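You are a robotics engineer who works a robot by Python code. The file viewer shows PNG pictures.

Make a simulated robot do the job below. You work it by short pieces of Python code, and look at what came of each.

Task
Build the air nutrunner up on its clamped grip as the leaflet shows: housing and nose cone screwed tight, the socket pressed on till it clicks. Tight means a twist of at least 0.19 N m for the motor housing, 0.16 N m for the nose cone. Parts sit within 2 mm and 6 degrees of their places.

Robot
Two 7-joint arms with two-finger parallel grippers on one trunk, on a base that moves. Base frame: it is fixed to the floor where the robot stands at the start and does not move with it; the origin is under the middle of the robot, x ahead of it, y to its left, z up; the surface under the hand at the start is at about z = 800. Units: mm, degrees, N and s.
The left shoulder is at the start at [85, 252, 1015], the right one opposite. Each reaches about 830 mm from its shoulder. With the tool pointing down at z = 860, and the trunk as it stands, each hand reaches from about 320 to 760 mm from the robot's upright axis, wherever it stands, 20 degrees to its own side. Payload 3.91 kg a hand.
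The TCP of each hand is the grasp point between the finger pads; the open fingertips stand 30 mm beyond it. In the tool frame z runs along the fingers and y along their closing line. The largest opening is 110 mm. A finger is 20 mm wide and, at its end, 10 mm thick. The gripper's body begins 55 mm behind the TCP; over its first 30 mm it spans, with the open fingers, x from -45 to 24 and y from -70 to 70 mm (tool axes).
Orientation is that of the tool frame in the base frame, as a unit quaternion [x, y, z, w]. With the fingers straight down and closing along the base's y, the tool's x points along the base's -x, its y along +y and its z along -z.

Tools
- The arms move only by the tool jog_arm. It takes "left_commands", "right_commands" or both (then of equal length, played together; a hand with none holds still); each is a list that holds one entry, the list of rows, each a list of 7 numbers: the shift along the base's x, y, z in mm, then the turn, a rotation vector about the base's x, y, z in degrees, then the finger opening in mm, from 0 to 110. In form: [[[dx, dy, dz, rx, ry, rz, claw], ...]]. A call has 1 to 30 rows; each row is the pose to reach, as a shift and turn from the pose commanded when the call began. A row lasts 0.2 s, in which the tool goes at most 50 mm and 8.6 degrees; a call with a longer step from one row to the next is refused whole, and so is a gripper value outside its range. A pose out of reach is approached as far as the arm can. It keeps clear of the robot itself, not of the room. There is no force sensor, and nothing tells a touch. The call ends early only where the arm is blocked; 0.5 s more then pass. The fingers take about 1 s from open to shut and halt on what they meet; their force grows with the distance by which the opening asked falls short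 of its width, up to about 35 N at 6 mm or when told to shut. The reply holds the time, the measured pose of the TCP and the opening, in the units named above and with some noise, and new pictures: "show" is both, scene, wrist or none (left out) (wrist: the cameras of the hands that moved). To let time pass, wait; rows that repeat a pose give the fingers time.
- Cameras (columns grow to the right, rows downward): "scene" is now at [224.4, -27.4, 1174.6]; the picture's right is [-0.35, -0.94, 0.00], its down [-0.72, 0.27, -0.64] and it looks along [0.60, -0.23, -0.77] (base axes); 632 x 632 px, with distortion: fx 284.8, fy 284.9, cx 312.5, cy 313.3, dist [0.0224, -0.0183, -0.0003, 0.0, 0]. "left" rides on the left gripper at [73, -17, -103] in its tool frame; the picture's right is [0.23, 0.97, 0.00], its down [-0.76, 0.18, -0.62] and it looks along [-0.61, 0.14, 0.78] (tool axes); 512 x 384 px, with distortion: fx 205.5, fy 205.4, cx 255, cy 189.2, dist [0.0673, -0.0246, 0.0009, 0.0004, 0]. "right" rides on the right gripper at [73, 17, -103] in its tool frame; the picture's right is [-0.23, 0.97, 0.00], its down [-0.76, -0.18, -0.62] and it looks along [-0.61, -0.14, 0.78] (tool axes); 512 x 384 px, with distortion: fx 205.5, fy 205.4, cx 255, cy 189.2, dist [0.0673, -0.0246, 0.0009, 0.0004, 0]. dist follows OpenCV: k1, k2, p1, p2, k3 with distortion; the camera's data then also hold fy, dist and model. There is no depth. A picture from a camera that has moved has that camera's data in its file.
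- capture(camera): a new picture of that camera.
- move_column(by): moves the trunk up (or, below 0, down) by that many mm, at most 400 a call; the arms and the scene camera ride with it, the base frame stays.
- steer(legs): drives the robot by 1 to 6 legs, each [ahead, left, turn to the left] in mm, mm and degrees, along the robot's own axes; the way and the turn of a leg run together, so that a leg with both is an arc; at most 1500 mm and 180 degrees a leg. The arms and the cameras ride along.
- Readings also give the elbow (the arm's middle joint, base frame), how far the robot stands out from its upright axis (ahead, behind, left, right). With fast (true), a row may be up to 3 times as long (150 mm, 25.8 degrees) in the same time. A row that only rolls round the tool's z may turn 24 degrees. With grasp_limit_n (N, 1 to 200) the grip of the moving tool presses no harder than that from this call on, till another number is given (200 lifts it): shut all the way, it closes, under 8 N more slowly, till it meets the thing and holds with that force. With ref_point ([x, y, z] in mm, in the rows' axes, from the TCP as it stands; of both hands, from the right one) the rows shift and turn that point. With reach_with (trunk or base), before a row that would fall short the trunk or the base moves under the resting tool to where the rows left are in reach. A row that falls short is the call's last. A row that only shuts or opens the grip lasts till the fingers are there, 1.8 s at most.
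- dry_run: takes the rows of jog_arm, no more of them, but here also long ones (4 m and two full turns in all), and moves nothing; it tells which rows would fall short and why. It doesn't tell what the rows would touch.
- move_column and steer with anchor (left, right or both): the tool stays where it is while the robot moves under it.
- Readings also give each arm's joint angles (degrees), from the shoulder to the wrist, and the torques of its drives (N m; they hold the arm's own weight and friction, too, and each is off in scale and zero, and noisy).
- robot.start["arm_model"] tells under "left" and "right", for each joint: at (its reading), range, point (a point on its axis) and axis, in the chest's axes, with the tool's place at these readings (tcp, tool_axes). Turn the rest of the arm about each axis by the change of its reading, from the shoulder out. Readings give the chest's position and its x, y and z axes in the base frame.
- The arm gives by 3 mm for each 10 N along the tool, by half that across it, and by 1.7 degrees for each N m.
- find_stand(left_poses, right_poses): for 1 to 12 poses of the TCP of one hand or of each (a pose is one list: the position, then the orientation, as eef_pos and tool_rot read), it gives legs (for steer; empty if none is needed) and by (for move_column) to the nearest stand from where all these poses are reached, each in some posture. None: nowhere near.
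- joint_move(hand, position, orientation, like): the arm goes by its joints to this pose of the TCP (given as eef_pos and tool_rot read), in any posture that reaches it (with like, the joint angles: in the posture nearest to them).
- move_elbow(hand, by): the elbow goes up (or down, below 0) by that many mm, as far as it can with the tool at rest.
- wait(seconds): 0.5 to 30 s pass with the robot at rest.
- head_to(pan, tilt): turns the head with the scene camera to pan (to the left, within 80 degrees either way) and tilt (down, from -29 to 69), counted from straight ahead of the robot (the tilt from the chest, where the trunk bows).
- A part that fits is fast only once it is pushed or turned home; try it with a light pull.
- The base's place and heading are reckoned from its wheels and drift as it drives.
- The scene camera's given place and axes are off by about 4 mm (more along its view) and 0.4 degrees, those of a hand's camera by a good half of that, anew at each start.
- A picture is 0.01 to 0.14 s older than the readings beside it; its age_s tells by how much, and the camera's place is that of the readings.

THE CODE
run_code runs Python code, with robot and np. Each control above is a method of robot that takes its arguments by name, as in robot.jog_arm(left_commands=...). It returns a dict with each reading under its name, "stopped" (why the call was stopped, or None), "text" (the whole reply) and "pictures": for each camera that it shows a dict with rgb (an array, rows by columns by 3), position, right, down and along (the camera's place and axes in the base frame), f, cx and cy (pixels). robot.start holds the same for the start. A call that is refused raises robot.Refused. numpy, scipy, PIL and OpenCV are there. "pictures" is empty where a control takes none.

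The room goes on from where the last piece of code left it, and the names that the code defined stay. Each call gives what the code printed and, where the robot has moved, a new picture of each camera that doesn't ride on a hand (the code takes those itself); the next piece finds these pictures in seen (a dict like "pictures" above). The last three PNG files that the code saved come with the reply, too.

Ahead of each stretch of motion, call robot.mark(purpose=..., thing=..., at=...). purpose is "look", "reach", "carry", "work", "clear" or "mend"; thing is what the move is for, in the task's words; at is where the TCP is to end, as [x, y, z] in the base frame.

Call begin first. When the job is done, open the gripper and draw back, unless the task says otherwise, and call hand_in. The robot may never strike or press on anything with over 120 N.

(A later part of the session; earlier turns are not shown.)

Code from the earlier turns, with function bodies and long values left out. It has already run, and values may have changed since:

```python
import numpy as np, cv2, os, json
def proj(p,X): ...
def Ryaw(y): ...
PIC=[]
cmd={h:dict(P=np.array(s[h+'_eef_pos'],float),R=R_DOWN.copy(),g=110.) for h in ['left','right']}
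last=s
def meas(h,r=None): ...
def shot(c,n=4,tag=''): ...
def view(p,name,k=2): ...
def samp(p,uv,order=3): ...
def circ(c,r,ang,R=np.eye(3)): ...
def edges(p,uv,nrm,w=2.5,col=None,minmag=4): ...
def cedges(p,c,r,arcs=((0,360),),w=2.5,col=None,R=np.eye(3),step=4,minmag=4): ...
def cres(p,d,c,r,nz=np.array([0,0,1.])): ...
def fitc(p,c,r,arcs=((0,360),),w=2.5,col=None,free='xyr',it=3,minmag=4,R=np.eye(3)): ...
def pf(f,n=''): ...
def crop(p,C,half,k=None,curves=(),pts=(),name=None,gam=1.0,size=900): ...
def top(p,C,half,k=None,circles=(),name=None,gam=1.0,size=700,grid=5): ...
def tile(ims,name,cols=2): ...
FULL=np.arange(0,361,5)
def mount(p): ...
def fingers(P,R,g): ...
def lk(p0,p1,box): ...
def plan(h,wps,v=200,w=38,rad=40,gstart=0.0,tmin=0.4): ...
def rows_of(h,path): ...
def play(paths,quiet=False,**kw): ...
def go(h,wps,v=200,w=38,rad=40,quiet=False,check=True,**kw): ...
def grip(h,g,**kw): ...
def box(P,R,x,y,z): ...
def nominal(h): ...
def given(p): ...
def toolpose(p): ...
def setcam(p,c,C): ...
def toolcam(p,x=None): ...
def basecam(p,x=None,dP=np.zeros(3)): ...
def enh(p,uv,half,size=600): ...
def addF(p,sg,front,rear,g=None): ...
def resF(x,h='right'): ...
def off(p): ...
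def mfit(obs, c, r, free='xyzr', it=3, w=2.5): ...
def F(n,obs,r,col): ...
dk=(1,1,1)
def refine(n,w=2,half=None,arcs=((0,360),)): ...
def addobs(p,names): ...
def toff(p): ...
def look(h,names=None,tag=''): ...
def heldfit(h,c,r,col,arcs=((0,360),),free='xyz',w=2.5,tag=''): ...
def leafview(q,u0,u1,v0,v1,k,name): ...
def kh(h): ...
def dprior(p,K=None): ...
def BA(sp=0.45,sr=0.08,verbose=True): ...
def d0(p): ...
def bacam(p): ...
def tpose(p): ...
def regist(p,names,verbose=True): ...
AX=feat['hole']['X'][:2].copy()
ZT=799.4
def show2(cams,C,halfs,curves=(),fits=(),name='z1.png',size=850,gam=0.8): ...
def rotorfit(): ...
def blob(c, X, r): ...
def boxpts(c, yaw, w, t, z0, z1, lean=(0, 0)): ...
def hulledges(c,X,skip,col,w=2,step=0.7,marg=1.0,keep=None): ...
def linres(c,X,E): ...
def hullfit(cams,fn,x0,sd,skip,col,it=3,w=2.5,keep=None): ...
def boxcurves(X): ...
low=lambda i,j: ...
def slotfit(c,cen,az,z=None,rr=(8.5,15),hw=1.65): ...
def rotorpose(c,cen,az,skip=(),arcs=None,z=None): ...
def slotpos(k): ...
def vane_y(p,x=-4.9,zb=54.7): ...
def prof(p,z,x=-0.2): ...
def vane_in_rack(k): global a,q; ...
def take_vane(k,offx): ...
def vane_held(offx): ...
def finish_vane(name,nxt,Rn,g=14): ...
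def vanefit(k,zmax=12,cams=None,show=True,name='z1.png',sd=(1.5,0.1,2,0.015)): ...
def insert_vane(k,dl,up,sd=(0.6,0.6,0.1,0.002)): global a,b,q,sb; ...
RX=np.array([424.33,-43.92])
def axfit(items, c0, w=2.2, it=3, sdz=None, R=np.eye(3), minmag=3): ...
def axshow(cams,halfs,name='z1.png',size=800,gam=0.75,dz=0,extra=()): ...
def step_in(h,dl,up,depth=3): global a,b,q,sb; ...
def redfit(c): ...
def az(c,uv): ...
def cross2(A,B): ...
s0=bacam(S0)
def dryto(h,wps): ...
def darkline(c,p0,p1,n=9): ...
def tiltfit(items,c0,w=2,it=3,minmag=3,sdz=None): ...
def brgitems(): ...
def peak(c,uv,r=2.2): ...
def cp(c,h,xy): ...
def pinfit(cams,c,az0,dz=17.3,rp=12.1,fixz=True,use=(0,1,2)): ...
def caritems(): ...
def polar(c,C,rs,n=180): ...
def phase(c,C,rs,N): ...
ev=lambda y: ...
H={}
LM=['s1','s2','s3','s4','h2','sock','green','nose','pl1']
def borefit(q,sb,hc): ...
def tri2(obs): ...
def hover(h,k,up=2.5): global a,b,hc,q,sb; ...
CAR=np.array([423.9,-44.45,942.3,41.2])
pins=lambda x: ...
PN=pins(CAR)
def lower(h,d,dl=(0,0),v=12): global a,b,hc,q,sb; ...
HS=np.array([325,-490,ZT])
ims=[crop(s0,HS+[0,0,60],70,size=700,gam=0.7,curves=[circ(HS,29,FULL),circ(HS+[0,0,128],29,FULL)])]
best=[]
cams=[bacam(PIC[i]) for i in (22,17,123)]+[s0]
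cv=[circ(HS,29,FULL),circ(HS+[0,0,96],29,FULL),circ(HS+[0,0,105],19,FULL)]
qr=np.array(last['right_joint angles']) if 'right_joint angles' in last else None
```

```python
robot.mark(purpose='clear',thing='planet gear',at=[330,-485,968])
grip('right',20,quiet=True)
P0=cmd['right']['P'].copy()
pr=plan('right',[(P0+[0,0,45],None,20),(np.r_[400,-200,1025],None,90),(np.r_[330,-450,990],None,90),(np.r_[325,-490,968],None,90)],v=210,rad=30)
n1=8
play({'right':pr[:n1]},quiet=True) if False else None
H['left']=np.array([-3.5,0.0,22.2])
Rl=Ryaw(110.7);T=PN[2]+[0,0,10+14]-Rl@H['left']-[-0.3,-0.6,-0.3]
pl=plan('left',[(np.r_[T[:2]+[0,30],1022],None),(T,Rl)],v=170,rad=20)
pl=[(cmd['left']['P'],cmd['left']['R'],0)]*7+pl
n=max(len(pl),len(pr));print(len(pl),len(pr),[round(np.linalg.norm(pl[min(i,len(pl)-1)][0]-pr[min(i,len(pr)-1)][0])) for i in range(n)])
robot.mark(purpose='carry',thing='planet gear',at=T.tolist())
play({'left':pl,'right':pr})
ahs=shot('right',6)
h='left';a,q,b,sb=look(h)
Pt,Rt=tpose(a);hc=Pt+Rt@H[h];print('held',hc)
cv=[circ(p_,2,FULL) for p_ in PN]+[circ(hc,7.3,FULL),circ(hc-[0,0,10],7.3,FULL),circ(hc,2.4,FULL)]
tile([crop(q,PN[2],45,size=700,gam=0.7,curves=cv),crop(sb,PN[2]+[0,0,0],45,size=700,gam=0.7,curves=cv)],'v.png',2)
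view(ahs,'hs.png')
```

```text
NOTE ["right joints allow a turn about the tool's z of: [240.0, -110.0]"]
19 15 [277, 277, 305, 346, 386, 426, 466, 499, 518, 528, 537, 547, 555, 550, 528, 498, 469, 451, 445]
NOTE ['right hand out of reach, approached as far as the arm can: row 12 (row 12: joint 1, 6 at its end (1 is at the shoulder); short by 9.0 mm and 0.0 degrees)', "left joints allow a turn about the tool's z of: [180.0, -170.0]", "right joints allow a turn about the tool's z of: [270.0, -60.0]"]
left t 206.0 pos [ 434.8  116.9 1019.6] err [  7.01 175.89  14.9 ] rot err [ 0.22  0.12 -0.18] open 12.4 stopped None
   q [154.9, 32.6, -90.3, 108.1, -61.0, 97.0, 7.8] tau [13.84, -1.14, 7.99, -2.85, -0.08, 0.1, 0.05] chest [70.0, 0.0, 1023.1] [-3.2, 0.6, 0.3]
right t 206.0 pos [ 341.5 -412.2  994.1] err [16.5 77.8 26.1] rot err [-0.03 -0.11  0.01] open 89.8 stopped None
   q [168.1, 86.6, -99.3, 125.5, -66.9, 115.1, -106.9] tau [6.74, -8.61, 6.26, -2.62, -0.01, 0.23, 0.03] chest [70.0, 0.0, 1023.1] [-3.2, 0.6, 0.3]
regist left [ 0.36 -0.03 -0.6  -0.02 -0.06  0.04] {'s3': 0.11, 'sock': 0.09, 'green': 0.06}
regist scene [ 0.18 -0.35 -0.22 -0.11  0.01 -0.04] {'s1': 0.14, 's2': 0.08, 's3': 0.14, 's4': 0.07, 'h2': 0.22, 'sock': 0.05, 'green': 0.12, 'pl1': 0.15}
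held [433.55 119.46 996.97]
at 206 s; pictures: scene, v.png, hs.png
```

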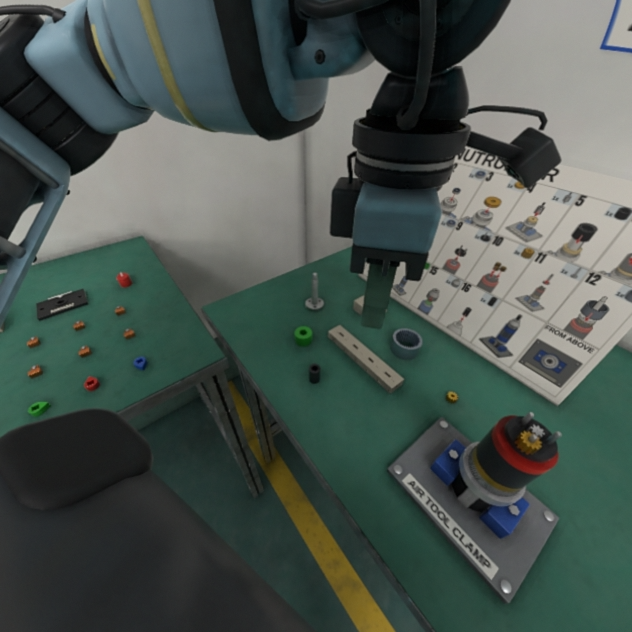

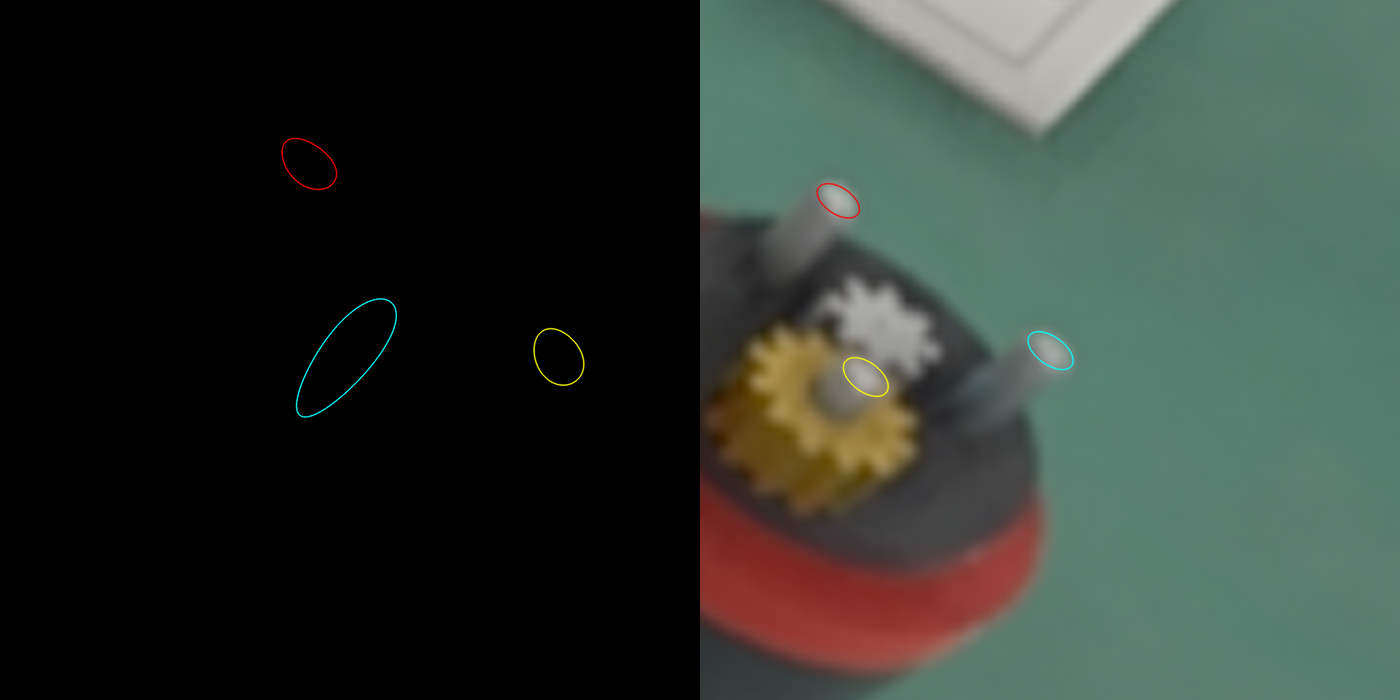

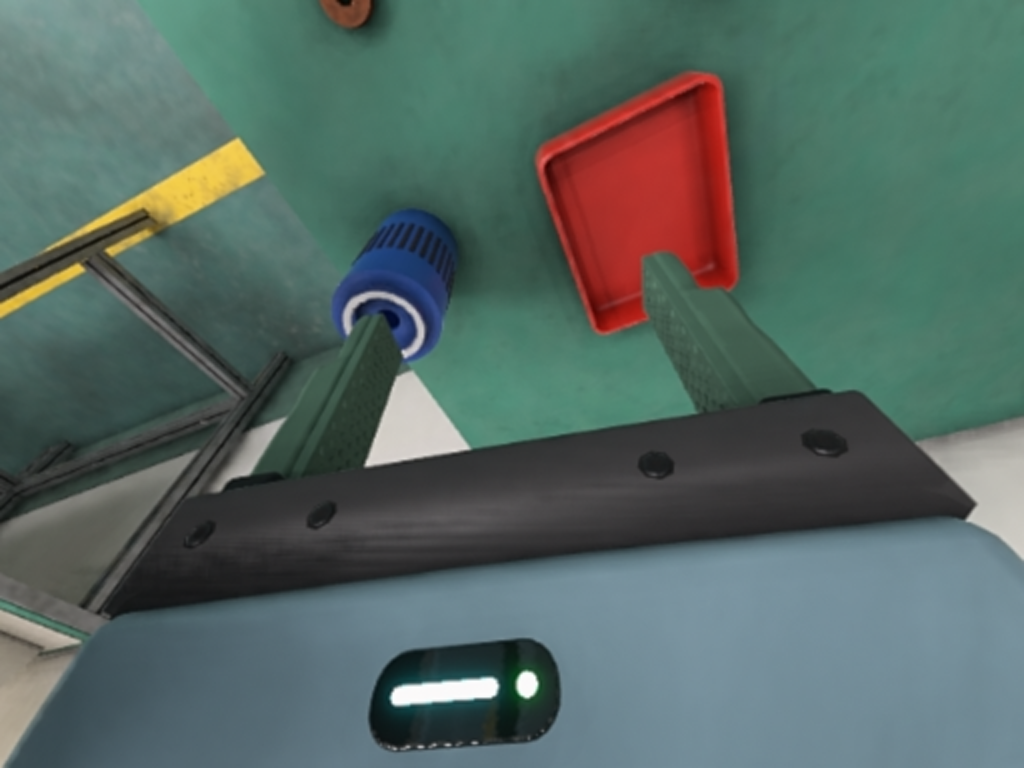

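```python
print(pl[11][0],pr[11][0],meas('left')[0] if isinstance(meas('left'),tuple) else meas('left'))
cmd['left']=dict(P=pl[11][0].copy(),R=pl[11][1].copy(),g=0)
cmd['right']=dict(P=np.array([341.5,-412.2,994.1]),R=pr[11][1].copy(),g=90)
ahs['cmd']=dict(cmd['right'])
def both(paths,**kw):
    n=max(len(p) for p in paths.values());pp={h_:list(p)+[p[-1]]*(n-len(p)) for h_,p in paths.items()}
    idx=[int(k) for k in np.linspace(0,n-1,min(n,28))]
    t=robot.dry_run(**{h_+'_commands':[rows_of(h_,[p[k] for k in idx])] for h_,p in pp.items()})['text']
    if 'every row is in reach' not in t: print('DRY',t);raise RuntimeError('dry')
    return play(paths,**kw)
robot.mark(purpose='carry',thing='planet gear',at=T.tolist())
go('left',[(np.r_[T[:2]+[0,30],1020],None),(T,Rl)],v=170,rad=20)
h='left';a,q,b,sb=look(h)
Pt,Rt=tpose(a);hc=Pt+Rt@H[h];print('held',hc)
cv=[circ(p_,2,FULL) for p_ in PN]+[circ(hc,7.3,FULL),circ(hc-[0,0,10],7.3,FULL),circ(hc,2.4,FULL)]
tile([crop(q,PN[2],45,size=700,gam=0.7,curves=cv),crop(sb,PN[2]+[0,0,0],45,size=700,gam=0.7,curves=cv)],'v.png',2)
```

```text
[ 434.51  116.33 1020.9 ] [ 337.99 -421.48  993.99] [ 434.8  116.9 1019.6]
NOTE ["left joints allow a turn about the tool's z of: [190.0, -160.0]"]
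left t 208.1 pos [ 428.3  -59.1 1005.4] err [ 0.51 -0.11  0.7 ] rot err [ 0.22  0.12 -0.18] open 12.4 stopped None
   q [153.7, 3.8, -90.3, 89.0, -61.4, 92.1, 16.2] tau [14.86, 2.72, 7.9, -3.11, -0.07, 0.08, 0.1] chest [70.2, -0.3, 1022.1] [-3.2, 0.6, 0.3]
regist left [-0.08 -0.05 -0.52 -0.04  0.02 -0.05] {'s1': 0.1, 's2': 0.13, 'h2': 0.06, 'pl1': 0.09}
regist scene [ 0.04 -0.46  0.04 -0.06  0.01 -0.05] {'s1': 0.13, 's2': 0.14, 's3': 0.15, 's4': 0.05, 'h2': 0.21, 'sock': 0.02, 'green': 0.08, 'pl1': 0.07}
held [426.27 -56.37 982.44]
at 208 s; pictures: scene, v.png
```

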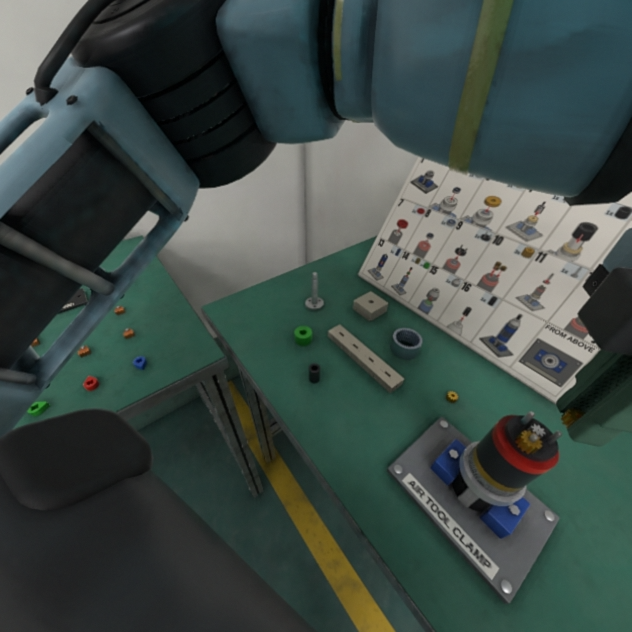

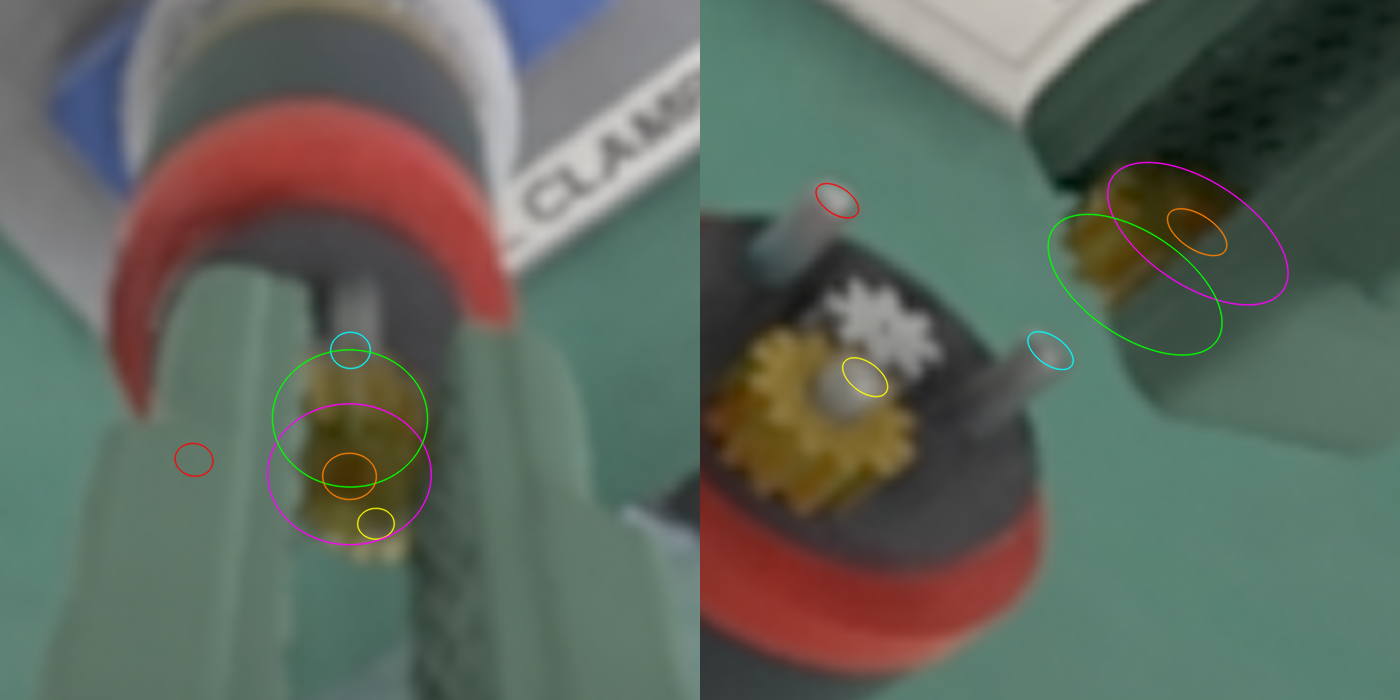

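```python
def pinlat(c,X,zs,w=4.5,show=True):
    v=X[:2]-c['position'][:2];v/=np.linalg.norm(v);n=np.array([-v[1],v[0],0]);s=np.arange(-w,w+.01,0.1)
    I=np.mean([samp(c,proj(c,np.r_[X[:2],z]+s[:,None]*n)).mean(-1) for z in zs],0)
    g=np.gradient(I);m=len(s)//2;i=np.argmax(g[:m]);j=m+np.argmin(g[m:])
    cen=lambda k,sg:(s[max(k-6,0):k+7]*np.clip(sg*g[max(k-6,0):k+7],0,None)).sum()/np.clip(sg*g[max(k-6,0):k+7],0,None).sum()
    e1,e2=cen(i,1),cen(j,-1)
    if show: print('edges',round(e1,2),round(e2,2),'n',n.round(2),I[::5].round(0))
    return X+n*(e1+e2)/2,n
X1,n1=pinlat(q,PN[2],[949,950,951,952,953]);print(X1)
xs=pinfit([sb],CAR[:3],41.2,dz=15.9);print(pins(xs))
X2,n2=pinlat(sb,PN[2],[953,954,955]);print(X2)
P2=np.linalg.solve([n1[:2],n2[:2]],[n1[:2]@X1[:2],n2[:2]@X2[:2]]);print('pin',P2)
g1=fitc(q,hc,2.4,col=dk,w=2,minmag=2);print(g1['c'],g1['r'],hc)
```

```text
edges -1.8 2.91 n [-0.84 -0.55  0.  ] [64. 46. 32. 27. 31. 42. 54. 64. 69. 71. 73. 76. 79. 78. 70. 57. 46. 39. 37.]
[425.79 -56.62 958.2 ]
pinfit [422.93 -44.41 942.3   41.  ] [-0.09  1.01  0.04 -0.32  0.04 -0.04  0.01]
[array([432.06, -36.47, 958.2 ]), array([411.49, -40.47, 958.2 ]), array([425.24, -56.29, 958.2 ])]
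edges -1.27 0.0 n [0.47 0.88 0.  ] [81. 82. 82. 82. 79. 72. 69. 71. 69. 63. 58. 54. 57. 67. 74. 76. 74. 72. 72.]
[425.95 -56.88 958.2 ]
pin [425.96 -56.88]
[426.36 -56.21 982.44] 2.1470406327393396 [426.27 -56.37 982.44]
at 208 s; pictures: none, as the robot has not moved
```

```python
bp=[p for p in PIC if p['cam']=='scene'][-2];sbp=bacam(bp)
for dz in (15.9,16.4,16.9):
    xs=pinfit([sbp],CAR[:3],41.2,dz=dz);p2=pins(xs)[2];print(dz,p2,'lat err',(p2-X1)@n1)
S=blob(sbp,np.r_[RX,952.6],6.0);print('sun',S,phase(sbp,S,[4,4.5,5],8))
```

```text
pinfit [423.75 -44.44 942.3   40.84] [ 0.12  0.21 -0.   -0.04 -0.11 -0.11  0.01]
15.9 [426.02 -56.32 958.2 ] lat err -0.3612067702148155
pinfit [423.32 -44.23 942.3   40.84] [ 0.1   0.17 -0.02 -0.03 -0.07 -0.11  0.01]
16.4 [425.59 -56.11 958.2 ] lat err -0.11674446491095788
pinfit [422.89 -44.02 942.3   40.84] [ 0.07  0.14 -0.03 -0.01 -0.03 -0.1   0.01]
16.9 [425.16 -55.9  958.2 ] lat err 0.12876046512077918
sun [424.16 -43.81 952.6 ] (array([ 9.9, 12. ,  9.5]), array([-3.3, -3.3, -3.2]), array([99., 84., 67.]))
at 208 s; pictures: none, as the robot has not moved
```

```python
pins=lambda x:[x[:3]+[12.1*np.cos(np.radians(x[3]+120*k)),12.1*np.sin(np.radians(x[3]+120*k)),16.4] for k in range(3)]
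CAR=np.array([423.35,-44.27,942.3,40.85]);PN=pins(CAR);print(PN)
H['left']=np.array([-3.55,0.0,22.2])
hover('left',2)
g1=fitc(q,hc,2.4,col=dk,w=2,minmag=2);print(g1['c'],g1['r'],hc)
```

```text
[array([432.5 , -36.36, 958.7 ]), array([411.92, -40.3 , 958.7 ]), array([425.63, -56.15, 958.7 ])]
move [ -0.62   0.17 -11.24]
NOTE ["left joints allow a turn about the tool's z of: [190.0, -160.0]"]
regist left [-0.19  0.63 -0.32  0.05  0.02  0.04] {'s1': 0.14, 's2': 0.17, 'h2': 0.06, 'pl1': 0.01}
regist scene [ 0.01 -0.51  0.06 -0.06  0.01 -0.06] {'s1': 0.16, 's2': 0.12, 's3': 0.14, 's4': 0.03, 'h2': 0.07, 'sock': 0.02, 'green': 0.05, 'pl1': 0.07}
held [425.99 -55.8  970.93] to pin [-0.37 -0.35 -2.23]
[425.9  -55.56 970.93] 2.15568686835224 [425.99 -55.8  970.93]
at 209 s; pictures: scene
```

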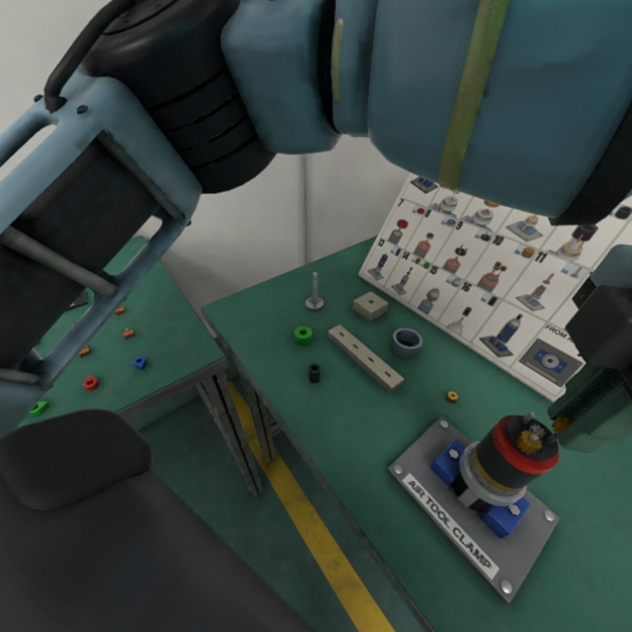

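```python
dz=step_in('left',[-0.3,-0.2],2.2,depth=3.5)
Pt,Rt=tpose(a);hc=Pt+Rt@H[h];print('held',hc);g1=fitc(q,hc,2.4,col=dk,w=2,minmag=2);print(g1['c'],g1['r'])
if dz>5.1 and np.linalg.norm(g1['c']-hc)<0.7:
    lower('left',hc[2]-952.6)
cv=[circ(PN[2],2,FULL),circ(hc,2.4,FULL),circ(hc-[0,0,10],7.3,FULL)]
tile([crop(q,PN[2],30,size=700,gam=0.7,curves=cv),crop(sb,PN[2]+[0,0,-4],30,size=700,gam=0.7,curves=cv)],'v.png',2)
```

```text
NOTE ["left joints allow a turn about the tool's z of: [190.0, -160.0]"]
regist left [ 0.2   0.07 -0.48 -0.   -0.02  0.04] {'s1': 0.15, 's2': 0.14, 'h2': 0.03, 'pl1': 0.04}
regist scene [ 0.09 -0.44 -0.02 -0.06  0.01 -0.05] {'s1': 0.13, 's2': 0.12, 's3': 0.16, 's4': 0.05, 'h2': 0.19, 'sock': 0.05, 'green': 0.02, 'pl1': 0.08}
went down 5.15 of 5.70 dtau [-0.24  0.45 -0.02  0.54  0.04 -0.01  0.08] [-0.49 -0.71  0.2 ]
held [425.09 -56.34 965.77]
[425.12 -55.91 965.77] 1.9026998893401
NOTE ["left joints allow a turn about the tool's z of: [190.0, -160.0]"]
regist left [-0.25  0.81 -0.32  0.06  0.03  0.01] {'s1': 0.1, 's2': 0.09, 'h2': 0.02, 'pl1': 0.01}
regist scene [ 0.07 -0.49 -0.07 -0.06  0.01 -0.05] {'s1': 0.14, 's2': 0.12, 's3': 0.18, 's4': 0.02, 'h2': 0.14, 'sock': 0.02, 'green': 0.04, 'pl1': 0.07}
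went down 13.29 of 13.17 dtau [-0.58 -0.3  -0.73  0.56 -0.07  0.    0.01] [ 0.27 -0.5   0.09] held [425.82 -56.14 952.48]
at 213 s; pictures: scene, v.png
```

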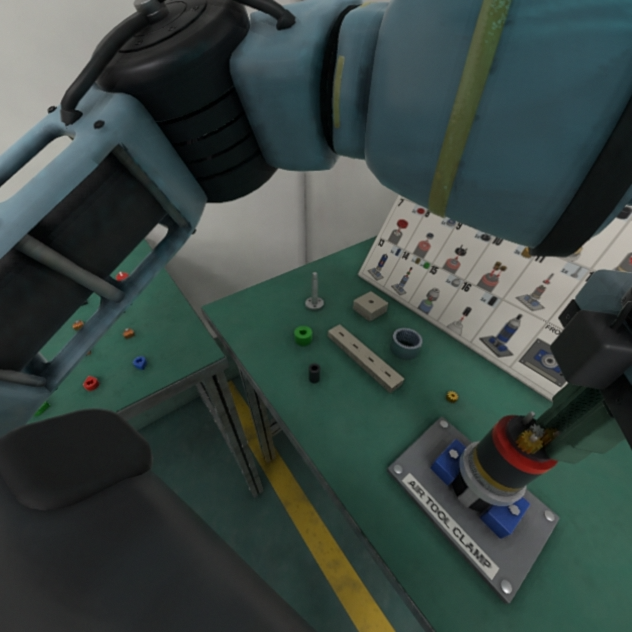

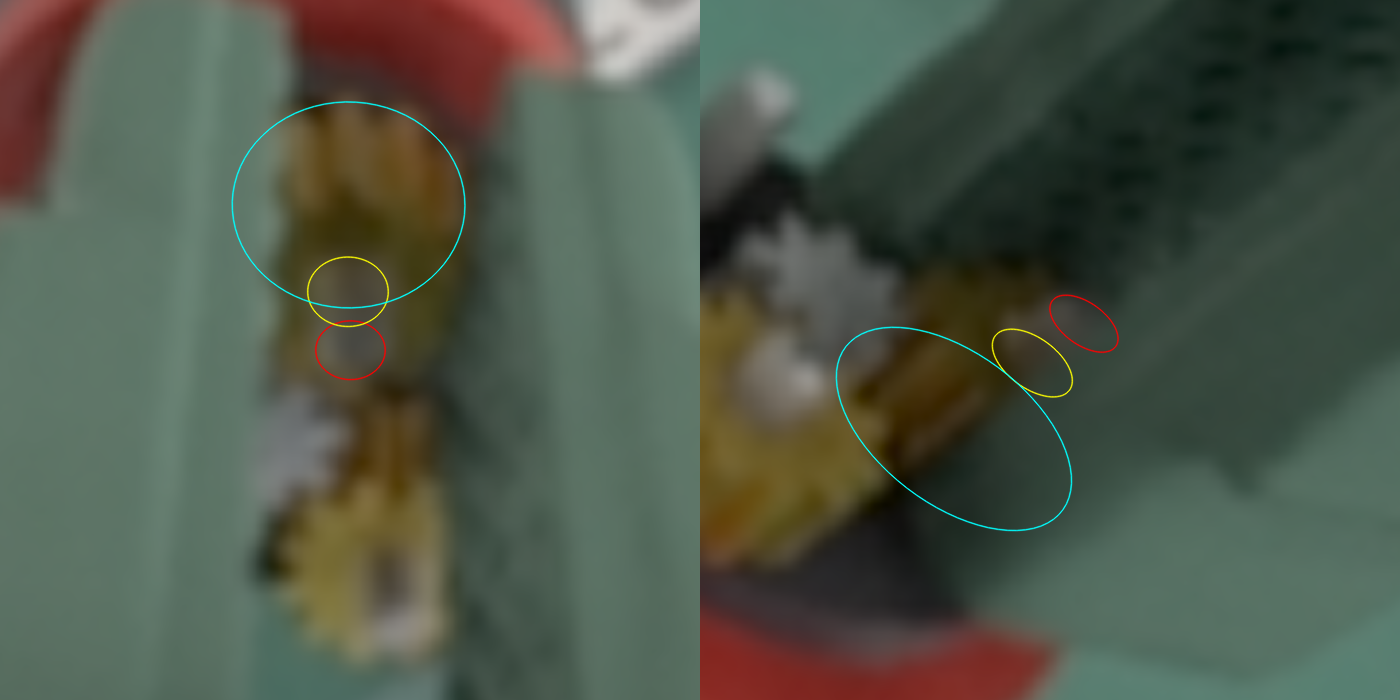

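```python
robot.mark(purpose='clear',thing='planet gear',at=(cmd[h]['P']+[0,0,40]).tolist())
grip('left',19,quiet=True)
PL1=np.array([537.25,6.0,809.3]);tgt=PL1+3.5*ev(41);tgt[2]=858
robot.mark(purpose='reach',thing='planet gear',at=tgt.tolist())
P0=cmd[h]['P'].copy()
go(h,[(P0+[0,0,42],None,19),(np.r_[505,-12,1010],Ryaw(75),28),(np.r_[tgt[:2],915],Ryaw(46),28),(tgt,Ryaw(41),28)],v=200,rad=25)
a,q,b,sb=look(h)
f=fitc(q,PL1,2.4,col=dk,w=2);print(f['c'],f['r'],f['rms'],phase(q,f['c'],[6.5,7,7.5],12),toff(a))
tile([crop(q,PL1,30,size=600,curves=[circ(f['c'],7.9,FULL)]),crop(sb,np.r_[AX,945],40,size=600)],'v.png',2)
```

```text
NOTE ["left joints allow a turn about the tool's z of: [190.0, -160.0]"]
NOTE ["left joints allow a turn about the tool's z of: [100.0, -260.0]"]
left t 216.5 pos [539.3   8.2 856.8] err [-0.59 -0.1  -1.2 ] rot err [-0.15  0.07  0.22] open 28.5 stopped None
   q [132.1, 11.7, -94.0, 83.6, -82.7, 88.2, -67.3] tau [18.66, 0.3, 8.56, -0.43, -0.09, 0.09, 0.12] chest [67.7, -0.6, 1025.2] [-3.2, 0.6, 0.3]
regist left [-0.13  0.8  -0.92 -0.01 -0.08 -0.09] {'s1': 0.24, 's3': 0.1, 'sock': 0.13, 'pl1': 0.21}
regist scene [ 0.11 -0.37 -0.02 -0.08  0.01 -0.04] {'s1': 0.11, 's2': 0.16, 's3': 0.16, 's4': 0.06, 'h2': 0.21, 'sock': 0.03, 'green': 0.02, 'pl1': 0.1}
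[537.23   5.9  809.3 ] 2.3666149904244564 0.07130362623681119 (array([6.3, 6.9, 5.3]), array([-8.5, -8.5, -8.4]), array([77., 68., 61.])) [-0.59 -0.38 -1.69]
at 216 s; pictures: scene, v.png
```

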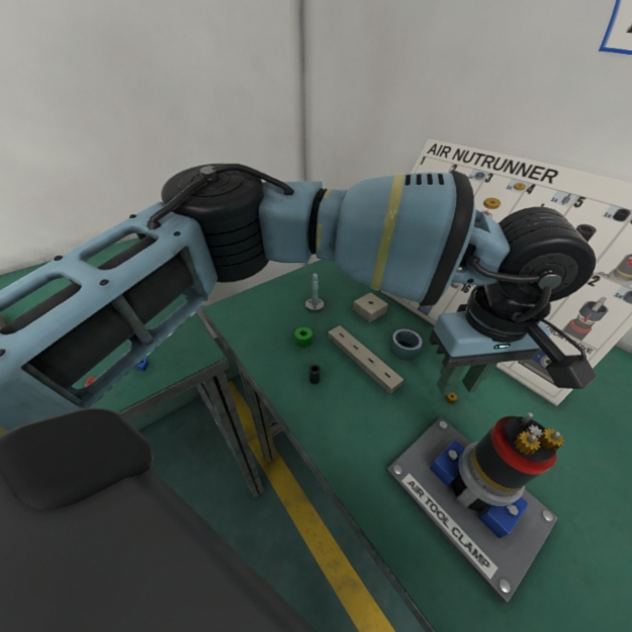

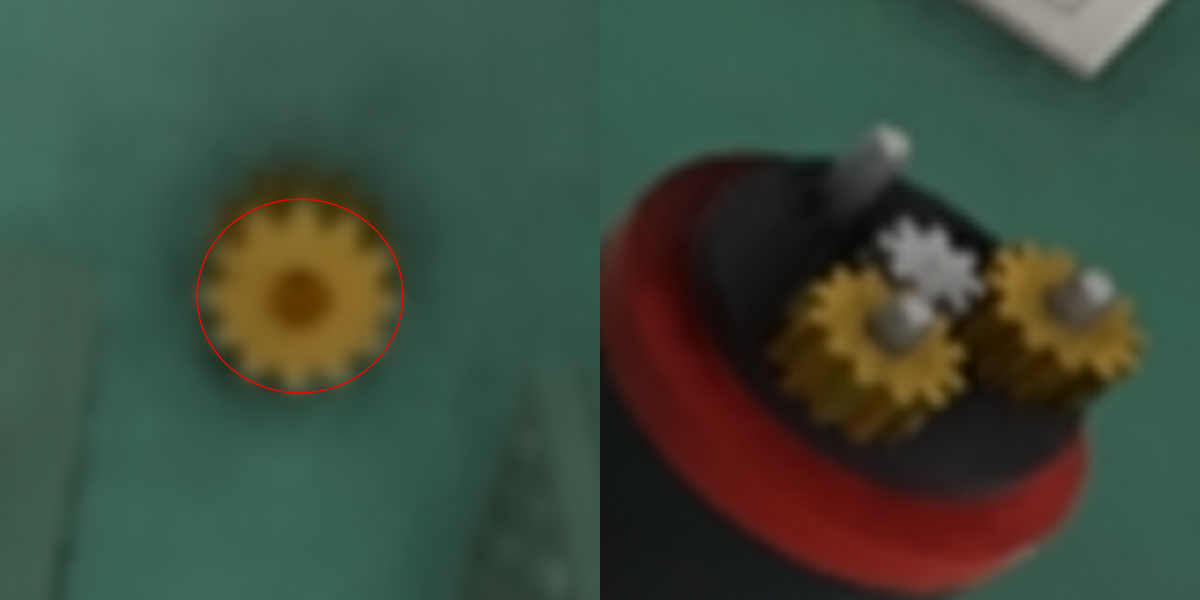

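```python
b=shot('scene',8);sb2=regist(b,LM);xs=pinfit([sb2],CAR[:3],40.85,dz=16.4);S=blob(sb2,np.r_[RX,952.6],5.0);print(S,phase(sb2,S,[4,4.5],8))
TL=f['c']+3.5*ev(36.5);TL[2]=831.6;TL=TL-np.array([-0.5,-0.4,-1.1])
go(h,[(TL+[0,0,14],Ryaw(36.5),26),(TL,None,26)],v=45,w=25,rad=6,quiet=True)
grip(h,0,grasp_limit_n=16)
a=shot(h,4);q=regist(a,LM[:-1]);Pt,Rt=tpose(a);zt=Pt[2]-809.3;print('top in tool z',zt)
tc=toolcam(a);g=fitc(tc,np.array([3.5,0,zt]),2.4,col=dk,w=3);print(g['c'],g['r']);H['left']=g['c']
LM=['s1','s2','s3','s4','h2','sock','green','nose']
Rl=Ryaw(40.5);T=PN[0]+[0,0,10+14]-Rl@H['left']-[-0.0,-0.5,-0.3]
robot.mark(purpose='carry',thing='planet gear',at=T.tolist())
go(h,[(np.r_[530,5,900],None),(np.r_[505,-5,1015],None),(np.r_[T[:2]+[8,3],1016],Rl),(T,Rl)],v=150,rad=30)
a,q,b,sb=look(h)
Pt,Rt=tpose(a);hc=Pt+Rt@H[h];print('held',hc);g1=fitc(q,hc,2.4,col=dk,w=2,minmag=2);print(g1['c'],g1['r'])
cv=[circ(p_,2,FULL) for p_ in PN]+[circ(hc,7.3,FULL),circ(hc-[0,0,10],7.3,FULL),circ(hc,2.4,FULL)]
tile([crop(q,PN[0],45,size=700,gam=0.7,curves=cv),crop(sb,PN[0]+[0,0,0],45,size=700,gam=0.7,curves=cv)],'v.png',2)
```

```text
regist scene [ 0.1  -0.37 -0.02 -0.08  0.01 -0.04] {'s1': 0.13, 's2': 0.16, 's3': 0.16, 's4': 0.06, 'h2': 0.21, 'sock': 0.05, 'green': 0.01, 'pl1': 0.1}
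pinfit [423.8  -44.69 942.3   40.71] [ 0.06 -0.09  0.11  0.   -0.19  0.09  0.  ]
[424.45 -43.81 952.6 ] (array([ 9.6, 11.5]), array([-4.4, -4.3]), array([97., 79.]))
NOTE ["left joints allow a turn about the tool's z of: [100.0, -270.0]"]
NOTE ["left joints allow a turn about the tool's z of: [100.0, -270.0]"]
left t 219.1 pos [540.9   9.  832.1] err [ 0.36  0.62 -0.6 ] rot err [ 0.07  0.14 -0.14] open 12.2 stopped None
   q [129.8, 11.7, -95.1, 83.6, -84.7, 86.5, -72.0] tau [19.14, -0.41, 9.06, -0.53, -0.05, 0.15, 0.09] chest [67.7, -0.5, 1025.2] [-3.2, 0.6, 0.3]
regist left [ 0.25  0.61 -0.73 -0.07 -0.02 -0.07] {'s1': 0.05, 'sock': 0.06}
top in tool z 22.631070074625654
[ 5.02 -0.51 22.63] 1.4250181518358065
NOTE ["left joints allow a turn about the tool's z of: [120.0, -230.0]"]
left t 221.9 pos [ 434.4  -32.4 1006.4] err [-1.59 -0.19  0.77] rot err [ 0.08 -0.21  0.21] open 12.2 stopped None
   q [147.7, 8.0, -84.0, 92.3, -67.2, 97.7, -52.3] tau [15.4, 1.26, 8.47, -2.43, -0.03, 0.19, 0.05] chest [69.0, -0.2, 1023.8] [-3.2, 0.6, 0.3]
regist left [ 0.42  0.67 -0.67 -0.03 -0.02 -0.01] {'s2': 0.05, 'h2': 0.17, 'sock': 0.18}
regist scene [ 0.08 -0.34 -0.11 -0.09  0.03 -0.03] {'s1': 0.14, 's2': 0.09, 's3': 0.13, 's4': 0.02, 'h2': 0.21, 'sock': 0.09, 'green': 0.03}
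held [432.16 -35.99 982.72]
[432.81 -35.   982.72] 2.3826927600419188
at 222 s; pictures: scene, v.png
```

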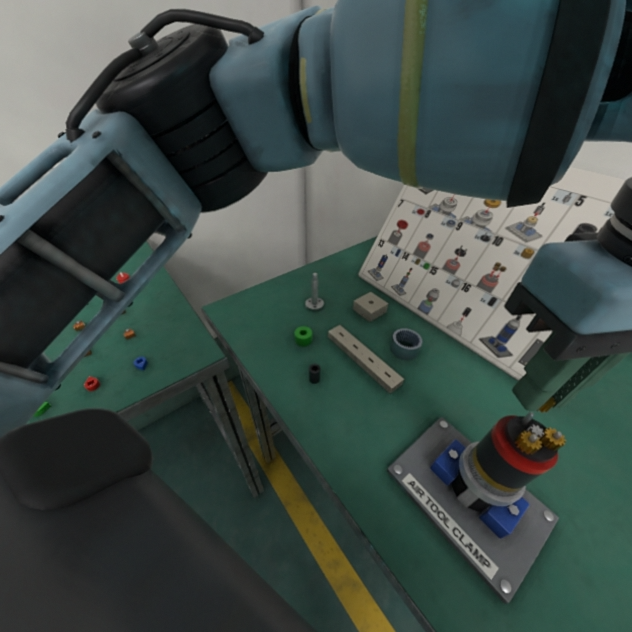

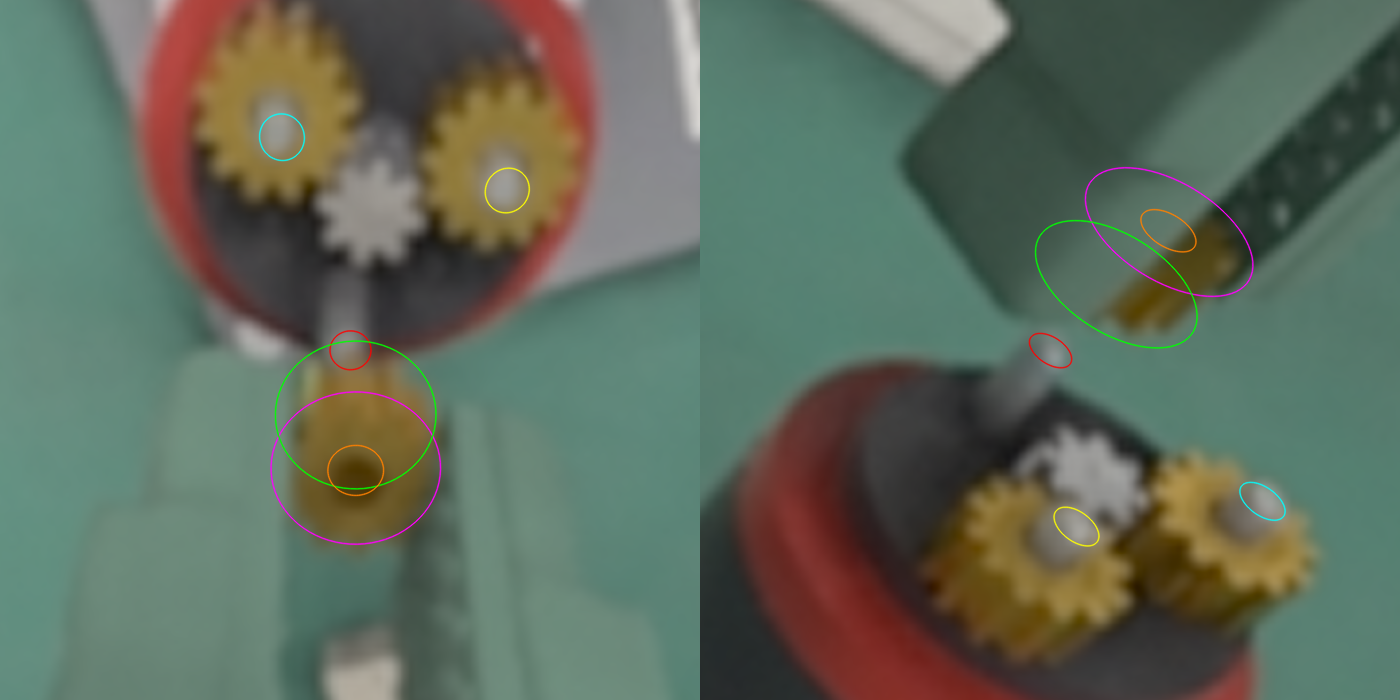

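```python
a=shot(h,12);q=regist(a,LM);Pt,Rt=tpose(a);hc=Pt+Rt@H[h];g1=fitc(q,hc,2.4,col=dk,w=2,minmag=2);print(hc,g1['c'],g1['r'],g1['n'],Rt.T@(g1['c']-Pt))
xs=pinfit([q,sb2],CAR[:3],40.85,dz=16.4,fixz=False,use=(1,2))
X1,n1=pinlat(q,PN[0],[948,949,950,951,952]);print(X1,pins(xs))
tile([crop(q,hc,16,size=700,gam=0.7,curves=[circ(hc,2.4,FULL),circ(g1['c'],g1['r'],FULL),circ(g1['c'],7.5,FULL)],pts=[g1['e']]),crop(q,hc,16,size=700,gam=0.7)],'v.png',2)
```

```text
regist left [ 0.44  0.68 -0.69 -0.03 -0.03 -0.01] {'s2': 0.05, 'h2': 0.17, 'sock': 0.19}
[432.16 -35.98 982.71] [432.8  -34.98 982.71] 2.389399417067808 90 [ 3.87 -0.17 22.63]
pinfit [423.5  -44.88 942.21  39.97] [-0.12  0.3   0.04  0.51  0.08  0.34  0.03  0.75 -0.  ]
edges -2.7 1.5 n [-0.81  0.59  0.  ] [27. 29. 34. 43. 54. 63. 69. 71. 72. 71. 68. 61. 49. 38. 31. 28. 27. 27. 27.]
[432.99 -36.71 958.7 ] [array([432.77, -37.11, 958.61]), array([412.13, -40.74, 958.61]), array([425.59, -56.8 , 958.61])]
at 222 s; pictures: v.png
```

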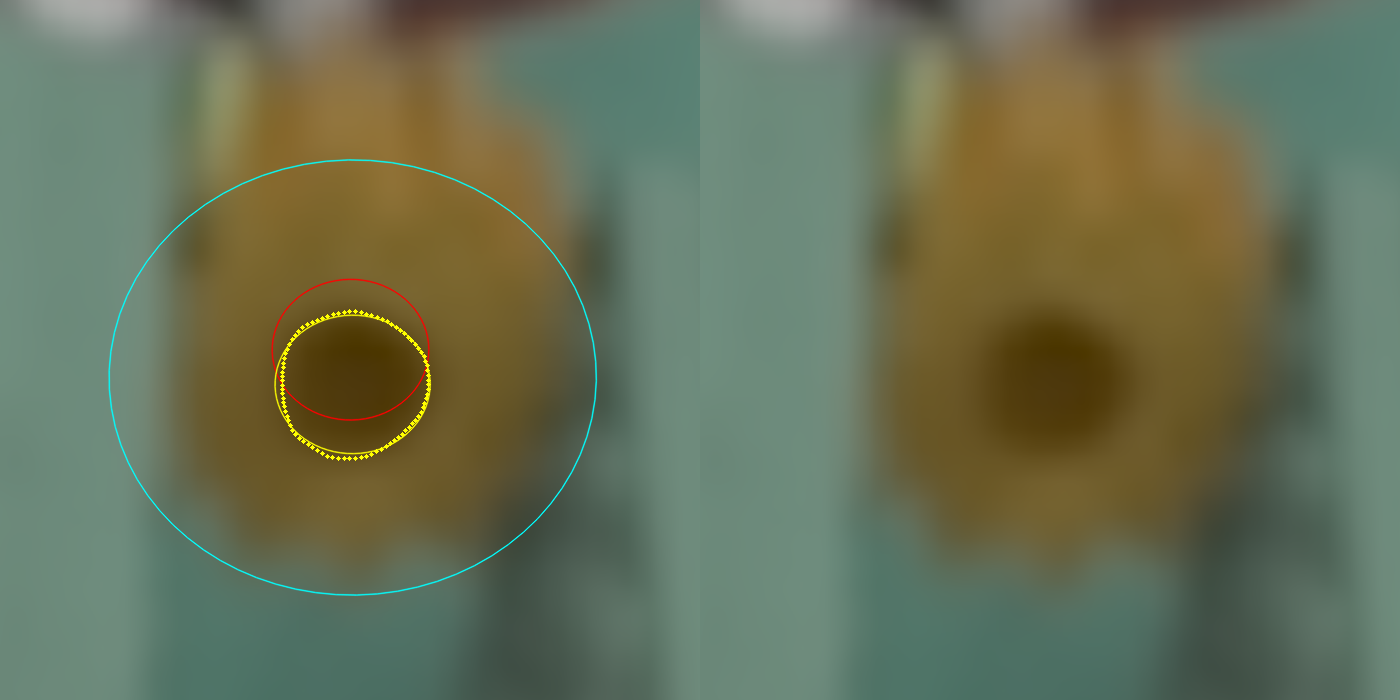

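```python
H['left']=np.array([3.87,-0.1,22.63]);PN[0]=np.array([432.85,-36.85,958.7])
hover('left',0)
g1=fitc(q,hc,2.4,col=dk,w=2,minmag=2);print(g1['c'],g1['r'],hc)
xs=pinfit([q,sb2],CAR[:3],40.85,dz=16.4,fixz=True,use=(1,2));print(pins(xs))
```

```text
move [  0.09  -1.93 -11.51]
NOTE ["left joints allow a turn about the tool's z of: [120.0, -230.0]"]
regist left [ 0.01  0.29 -0.34  0.01  0.   -0.12] {'s2': 0.14, 's3': 0.21, 'h2': 0.13}
regist scene [ 0.13 -0.48 -0.11 -0.08  0.03 -0.02] {'s1': 0.16, 's2': 0.08, 's3': 0.16, 's4': 0.05, 'h2': 0.23, 'green': 0.06}
held [433.04 -37.09 971.32] to pin [-0.19  0.24 -2.62]
[433.12 -37.16 971.32] 2.376729995628958 [433.04 -37.09 971.32]
pinfit [423.61 -44.75 942.3   40.95] [-0.1   0.53  0.03  0.1   0.24  0.29 -0.13  0.27  0.  ]
[array([432.75, -36.82, 958.7 ]), array([412.17, -40.8 , 958.7 ]), array([425.91, -56.63, 958.7 ])]
at 223 s; pictures: scene
```

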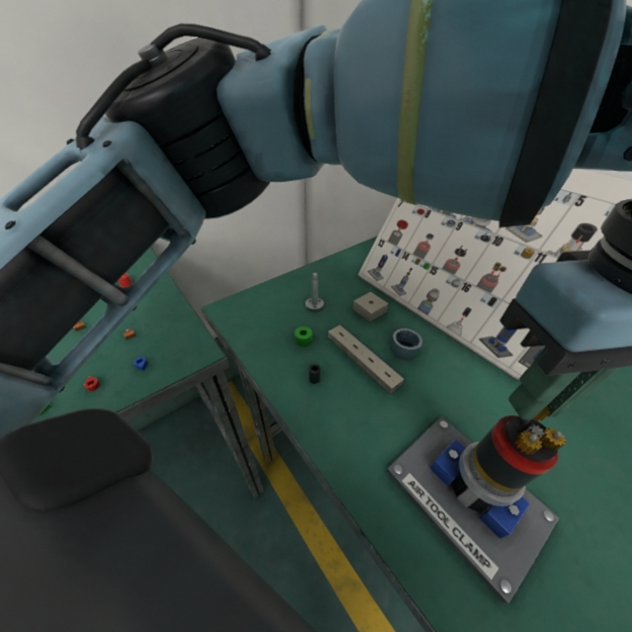

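```python
dz=step_in('left',[-0.15,0.1],2.6,depth=3.5)
Pt,Rt=tpose(a);hc=Pt+Rt@H[h];print('held',hc);g1=fitc(q,hc,2.4,col=dk,w=2,minmag=2);print(g1['c'],g1['r'])
if dz>5.4 and np.linalg.norm(g1['c']-hc)<0.7:
    lower('left',hc[2]-952.6)
cv=[circ(PN[0],2,FULL),circ(hc,2.4,FULL),circ(hc-[0,0,10],7.3,FULL)]
tile([crop(q,PN[0],40,size=700,gam=0.7,curves=cv),crop(sb,PN[0]+[0,0,-4],30,size=700,gam=0.7,curves=cv)],'v.png',2)
```

```text
NOTE ["left joints allow a turn about the tool's z of: [120.0, -230.0]"]
regist left [-0.28  0.63 -0.18  0.07  0.04 -0.12] {'s2': 0.15, 's3': 0.17, 'h2': 0.06}
regist scene [ 0.15 -0.33 -0.11 -0.09  0.03 -0.04] {'s1': 0.13, 's2': 0.12, 's3': 0.11, 's4': 0.05, 'h2': 0.26, 'green': 0.0}
went down 5.48 of 6.10 dtau [-0.87  0.62 -0.2   0.38 -0.07 -0.11  0.09] [-0.74  0.    0.45]
held [432.39 -36.63 965.84]
[432.53 -36.39 965.84] 2.2479096625110095
NOTE ["left joints allow a turn about the tool's z of: [120.0, -230.0]"]
regist left [ 0.22  1.12 -0.26  0.01 -0.   -0.14] {'s2': 0.12, 'h2': 0.23, 'sock': 0.13}
regist scene [ 0.16 -0.37 -0.1  -0.09  0.03 -0.03] {'s1': 0.13, 's2': 0.19, 's3': 0.16, 's4': 0.04, 'h2': 0.25, 'sock': 0.04, 'green': 0.03}
went down 12.78 of 13.24 dtau [-0.76 -0.96 -0.76 -0.1  -0.11 -0.11 -0.02] [-0.52 -0.09  0.92] held [432.61 -36.71 953.06]
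at 227 s; pictures: scene, v.png
```

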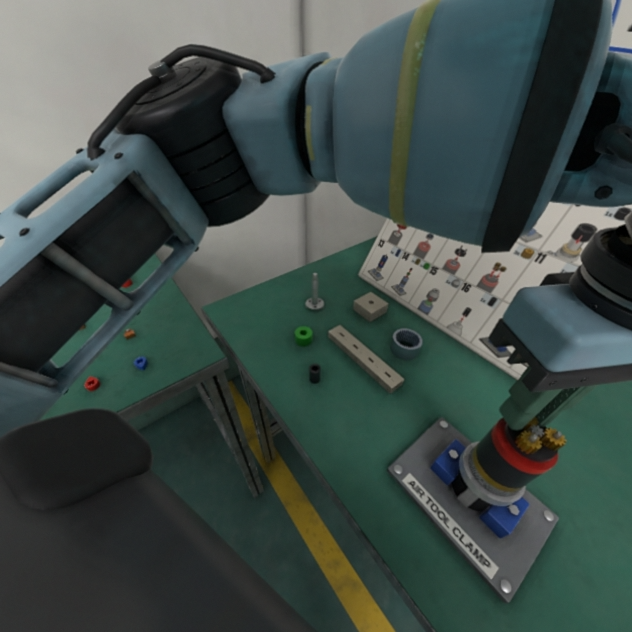

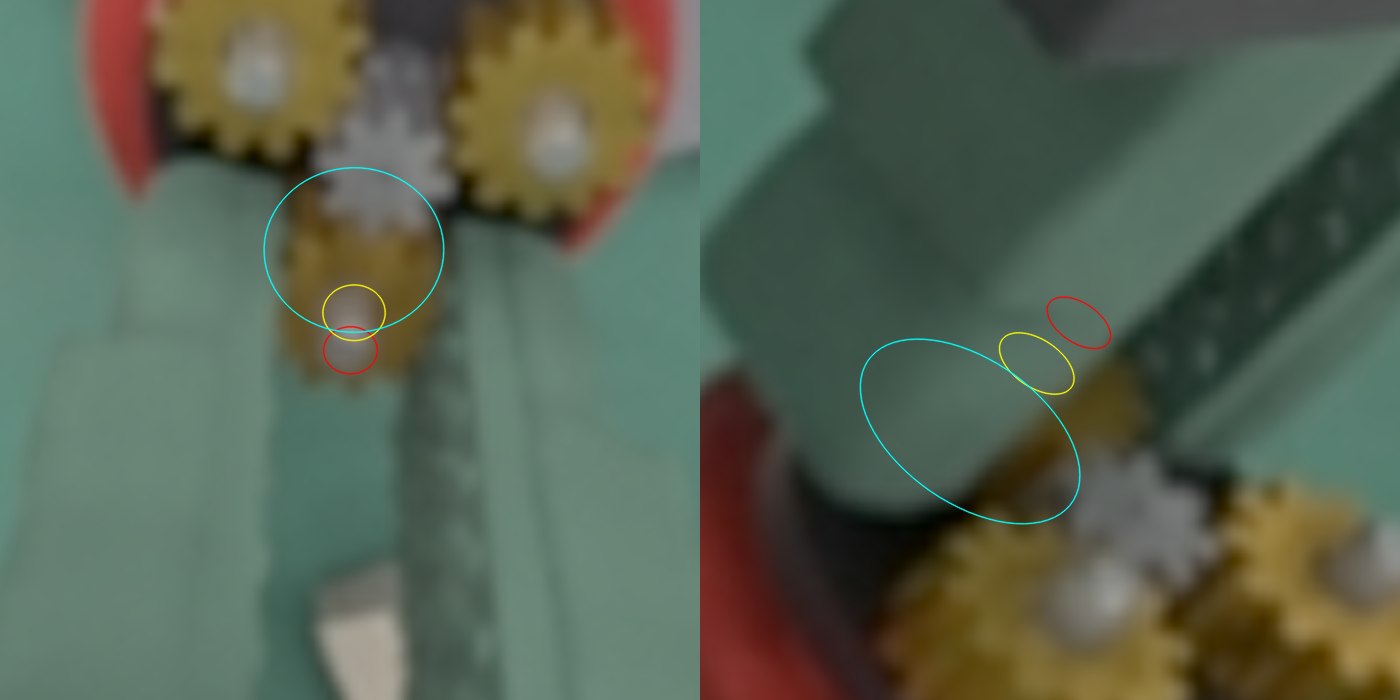

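```python
SP=np.array([603.7,296.4,ZT])
def views(X,n=6,margin=25):
    best=[]
    for p in PIC:
        try:
            cam=bacam(p);u=proj(cam,X);d=(X-cam['position']);hh,ww=p['f32'].shape[:2]
            if d@cam['along']>0.55*np.linalg.norm(d) and margin<u[0]<ww-margin and margin<u[1]<(hh-margin if p['cam']=='scene' else 200): best.append((round(np.linalg.norm(d)/cam['f'],2),p['id'],p['cam'],u.round()))
        except Exception as e: pass
    return sorted(best,key=lambda t:t[0])[:n]
vs=views(SP+[0,0,20],14);print(vs)
tile([crop(bacam(PIC[v[1]]),SP+[0,0,30],50/v[0],size=400,gam=0.8) for v in vs[:12]],'v.png',4)
```

```text
[(np.float64(1.3), 33, 'left', array([302., 195.])), (np.float64(1.55), 30, 'left', array([280., 163.])), (np.float64(1.97), 128, 'left', array([ 92., 129.])), (np.float64(2.02), 81, 'scene', array([351., 298.])), (np.float64(2.02), 83, 'scene', array([351., 298.])), (np.float64(2.02), 98, 'scene', array([314., 297.])), (np.float64(2.02), 100, 'scene', array([314., 297.])), (np.float64(2.02), 102, 'scene', array([314., 297.])), (np.float64(2.03), 36, 'scene', array([351., 299.])), (np.float64(2.03), 47, 'scene', array([351., 299.])), (np.float64(2.03), 49, 'scene', array([351., 299.])), (np.float64(2.03), 51, 'scene', array([351., 299.])), (np.float64(2.03), 63, 'scene', array([351., 299.])), (np.float64(2.03), 67, 'scene', array([351., 299.]))]
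at 227 s; pictures: v.png
```

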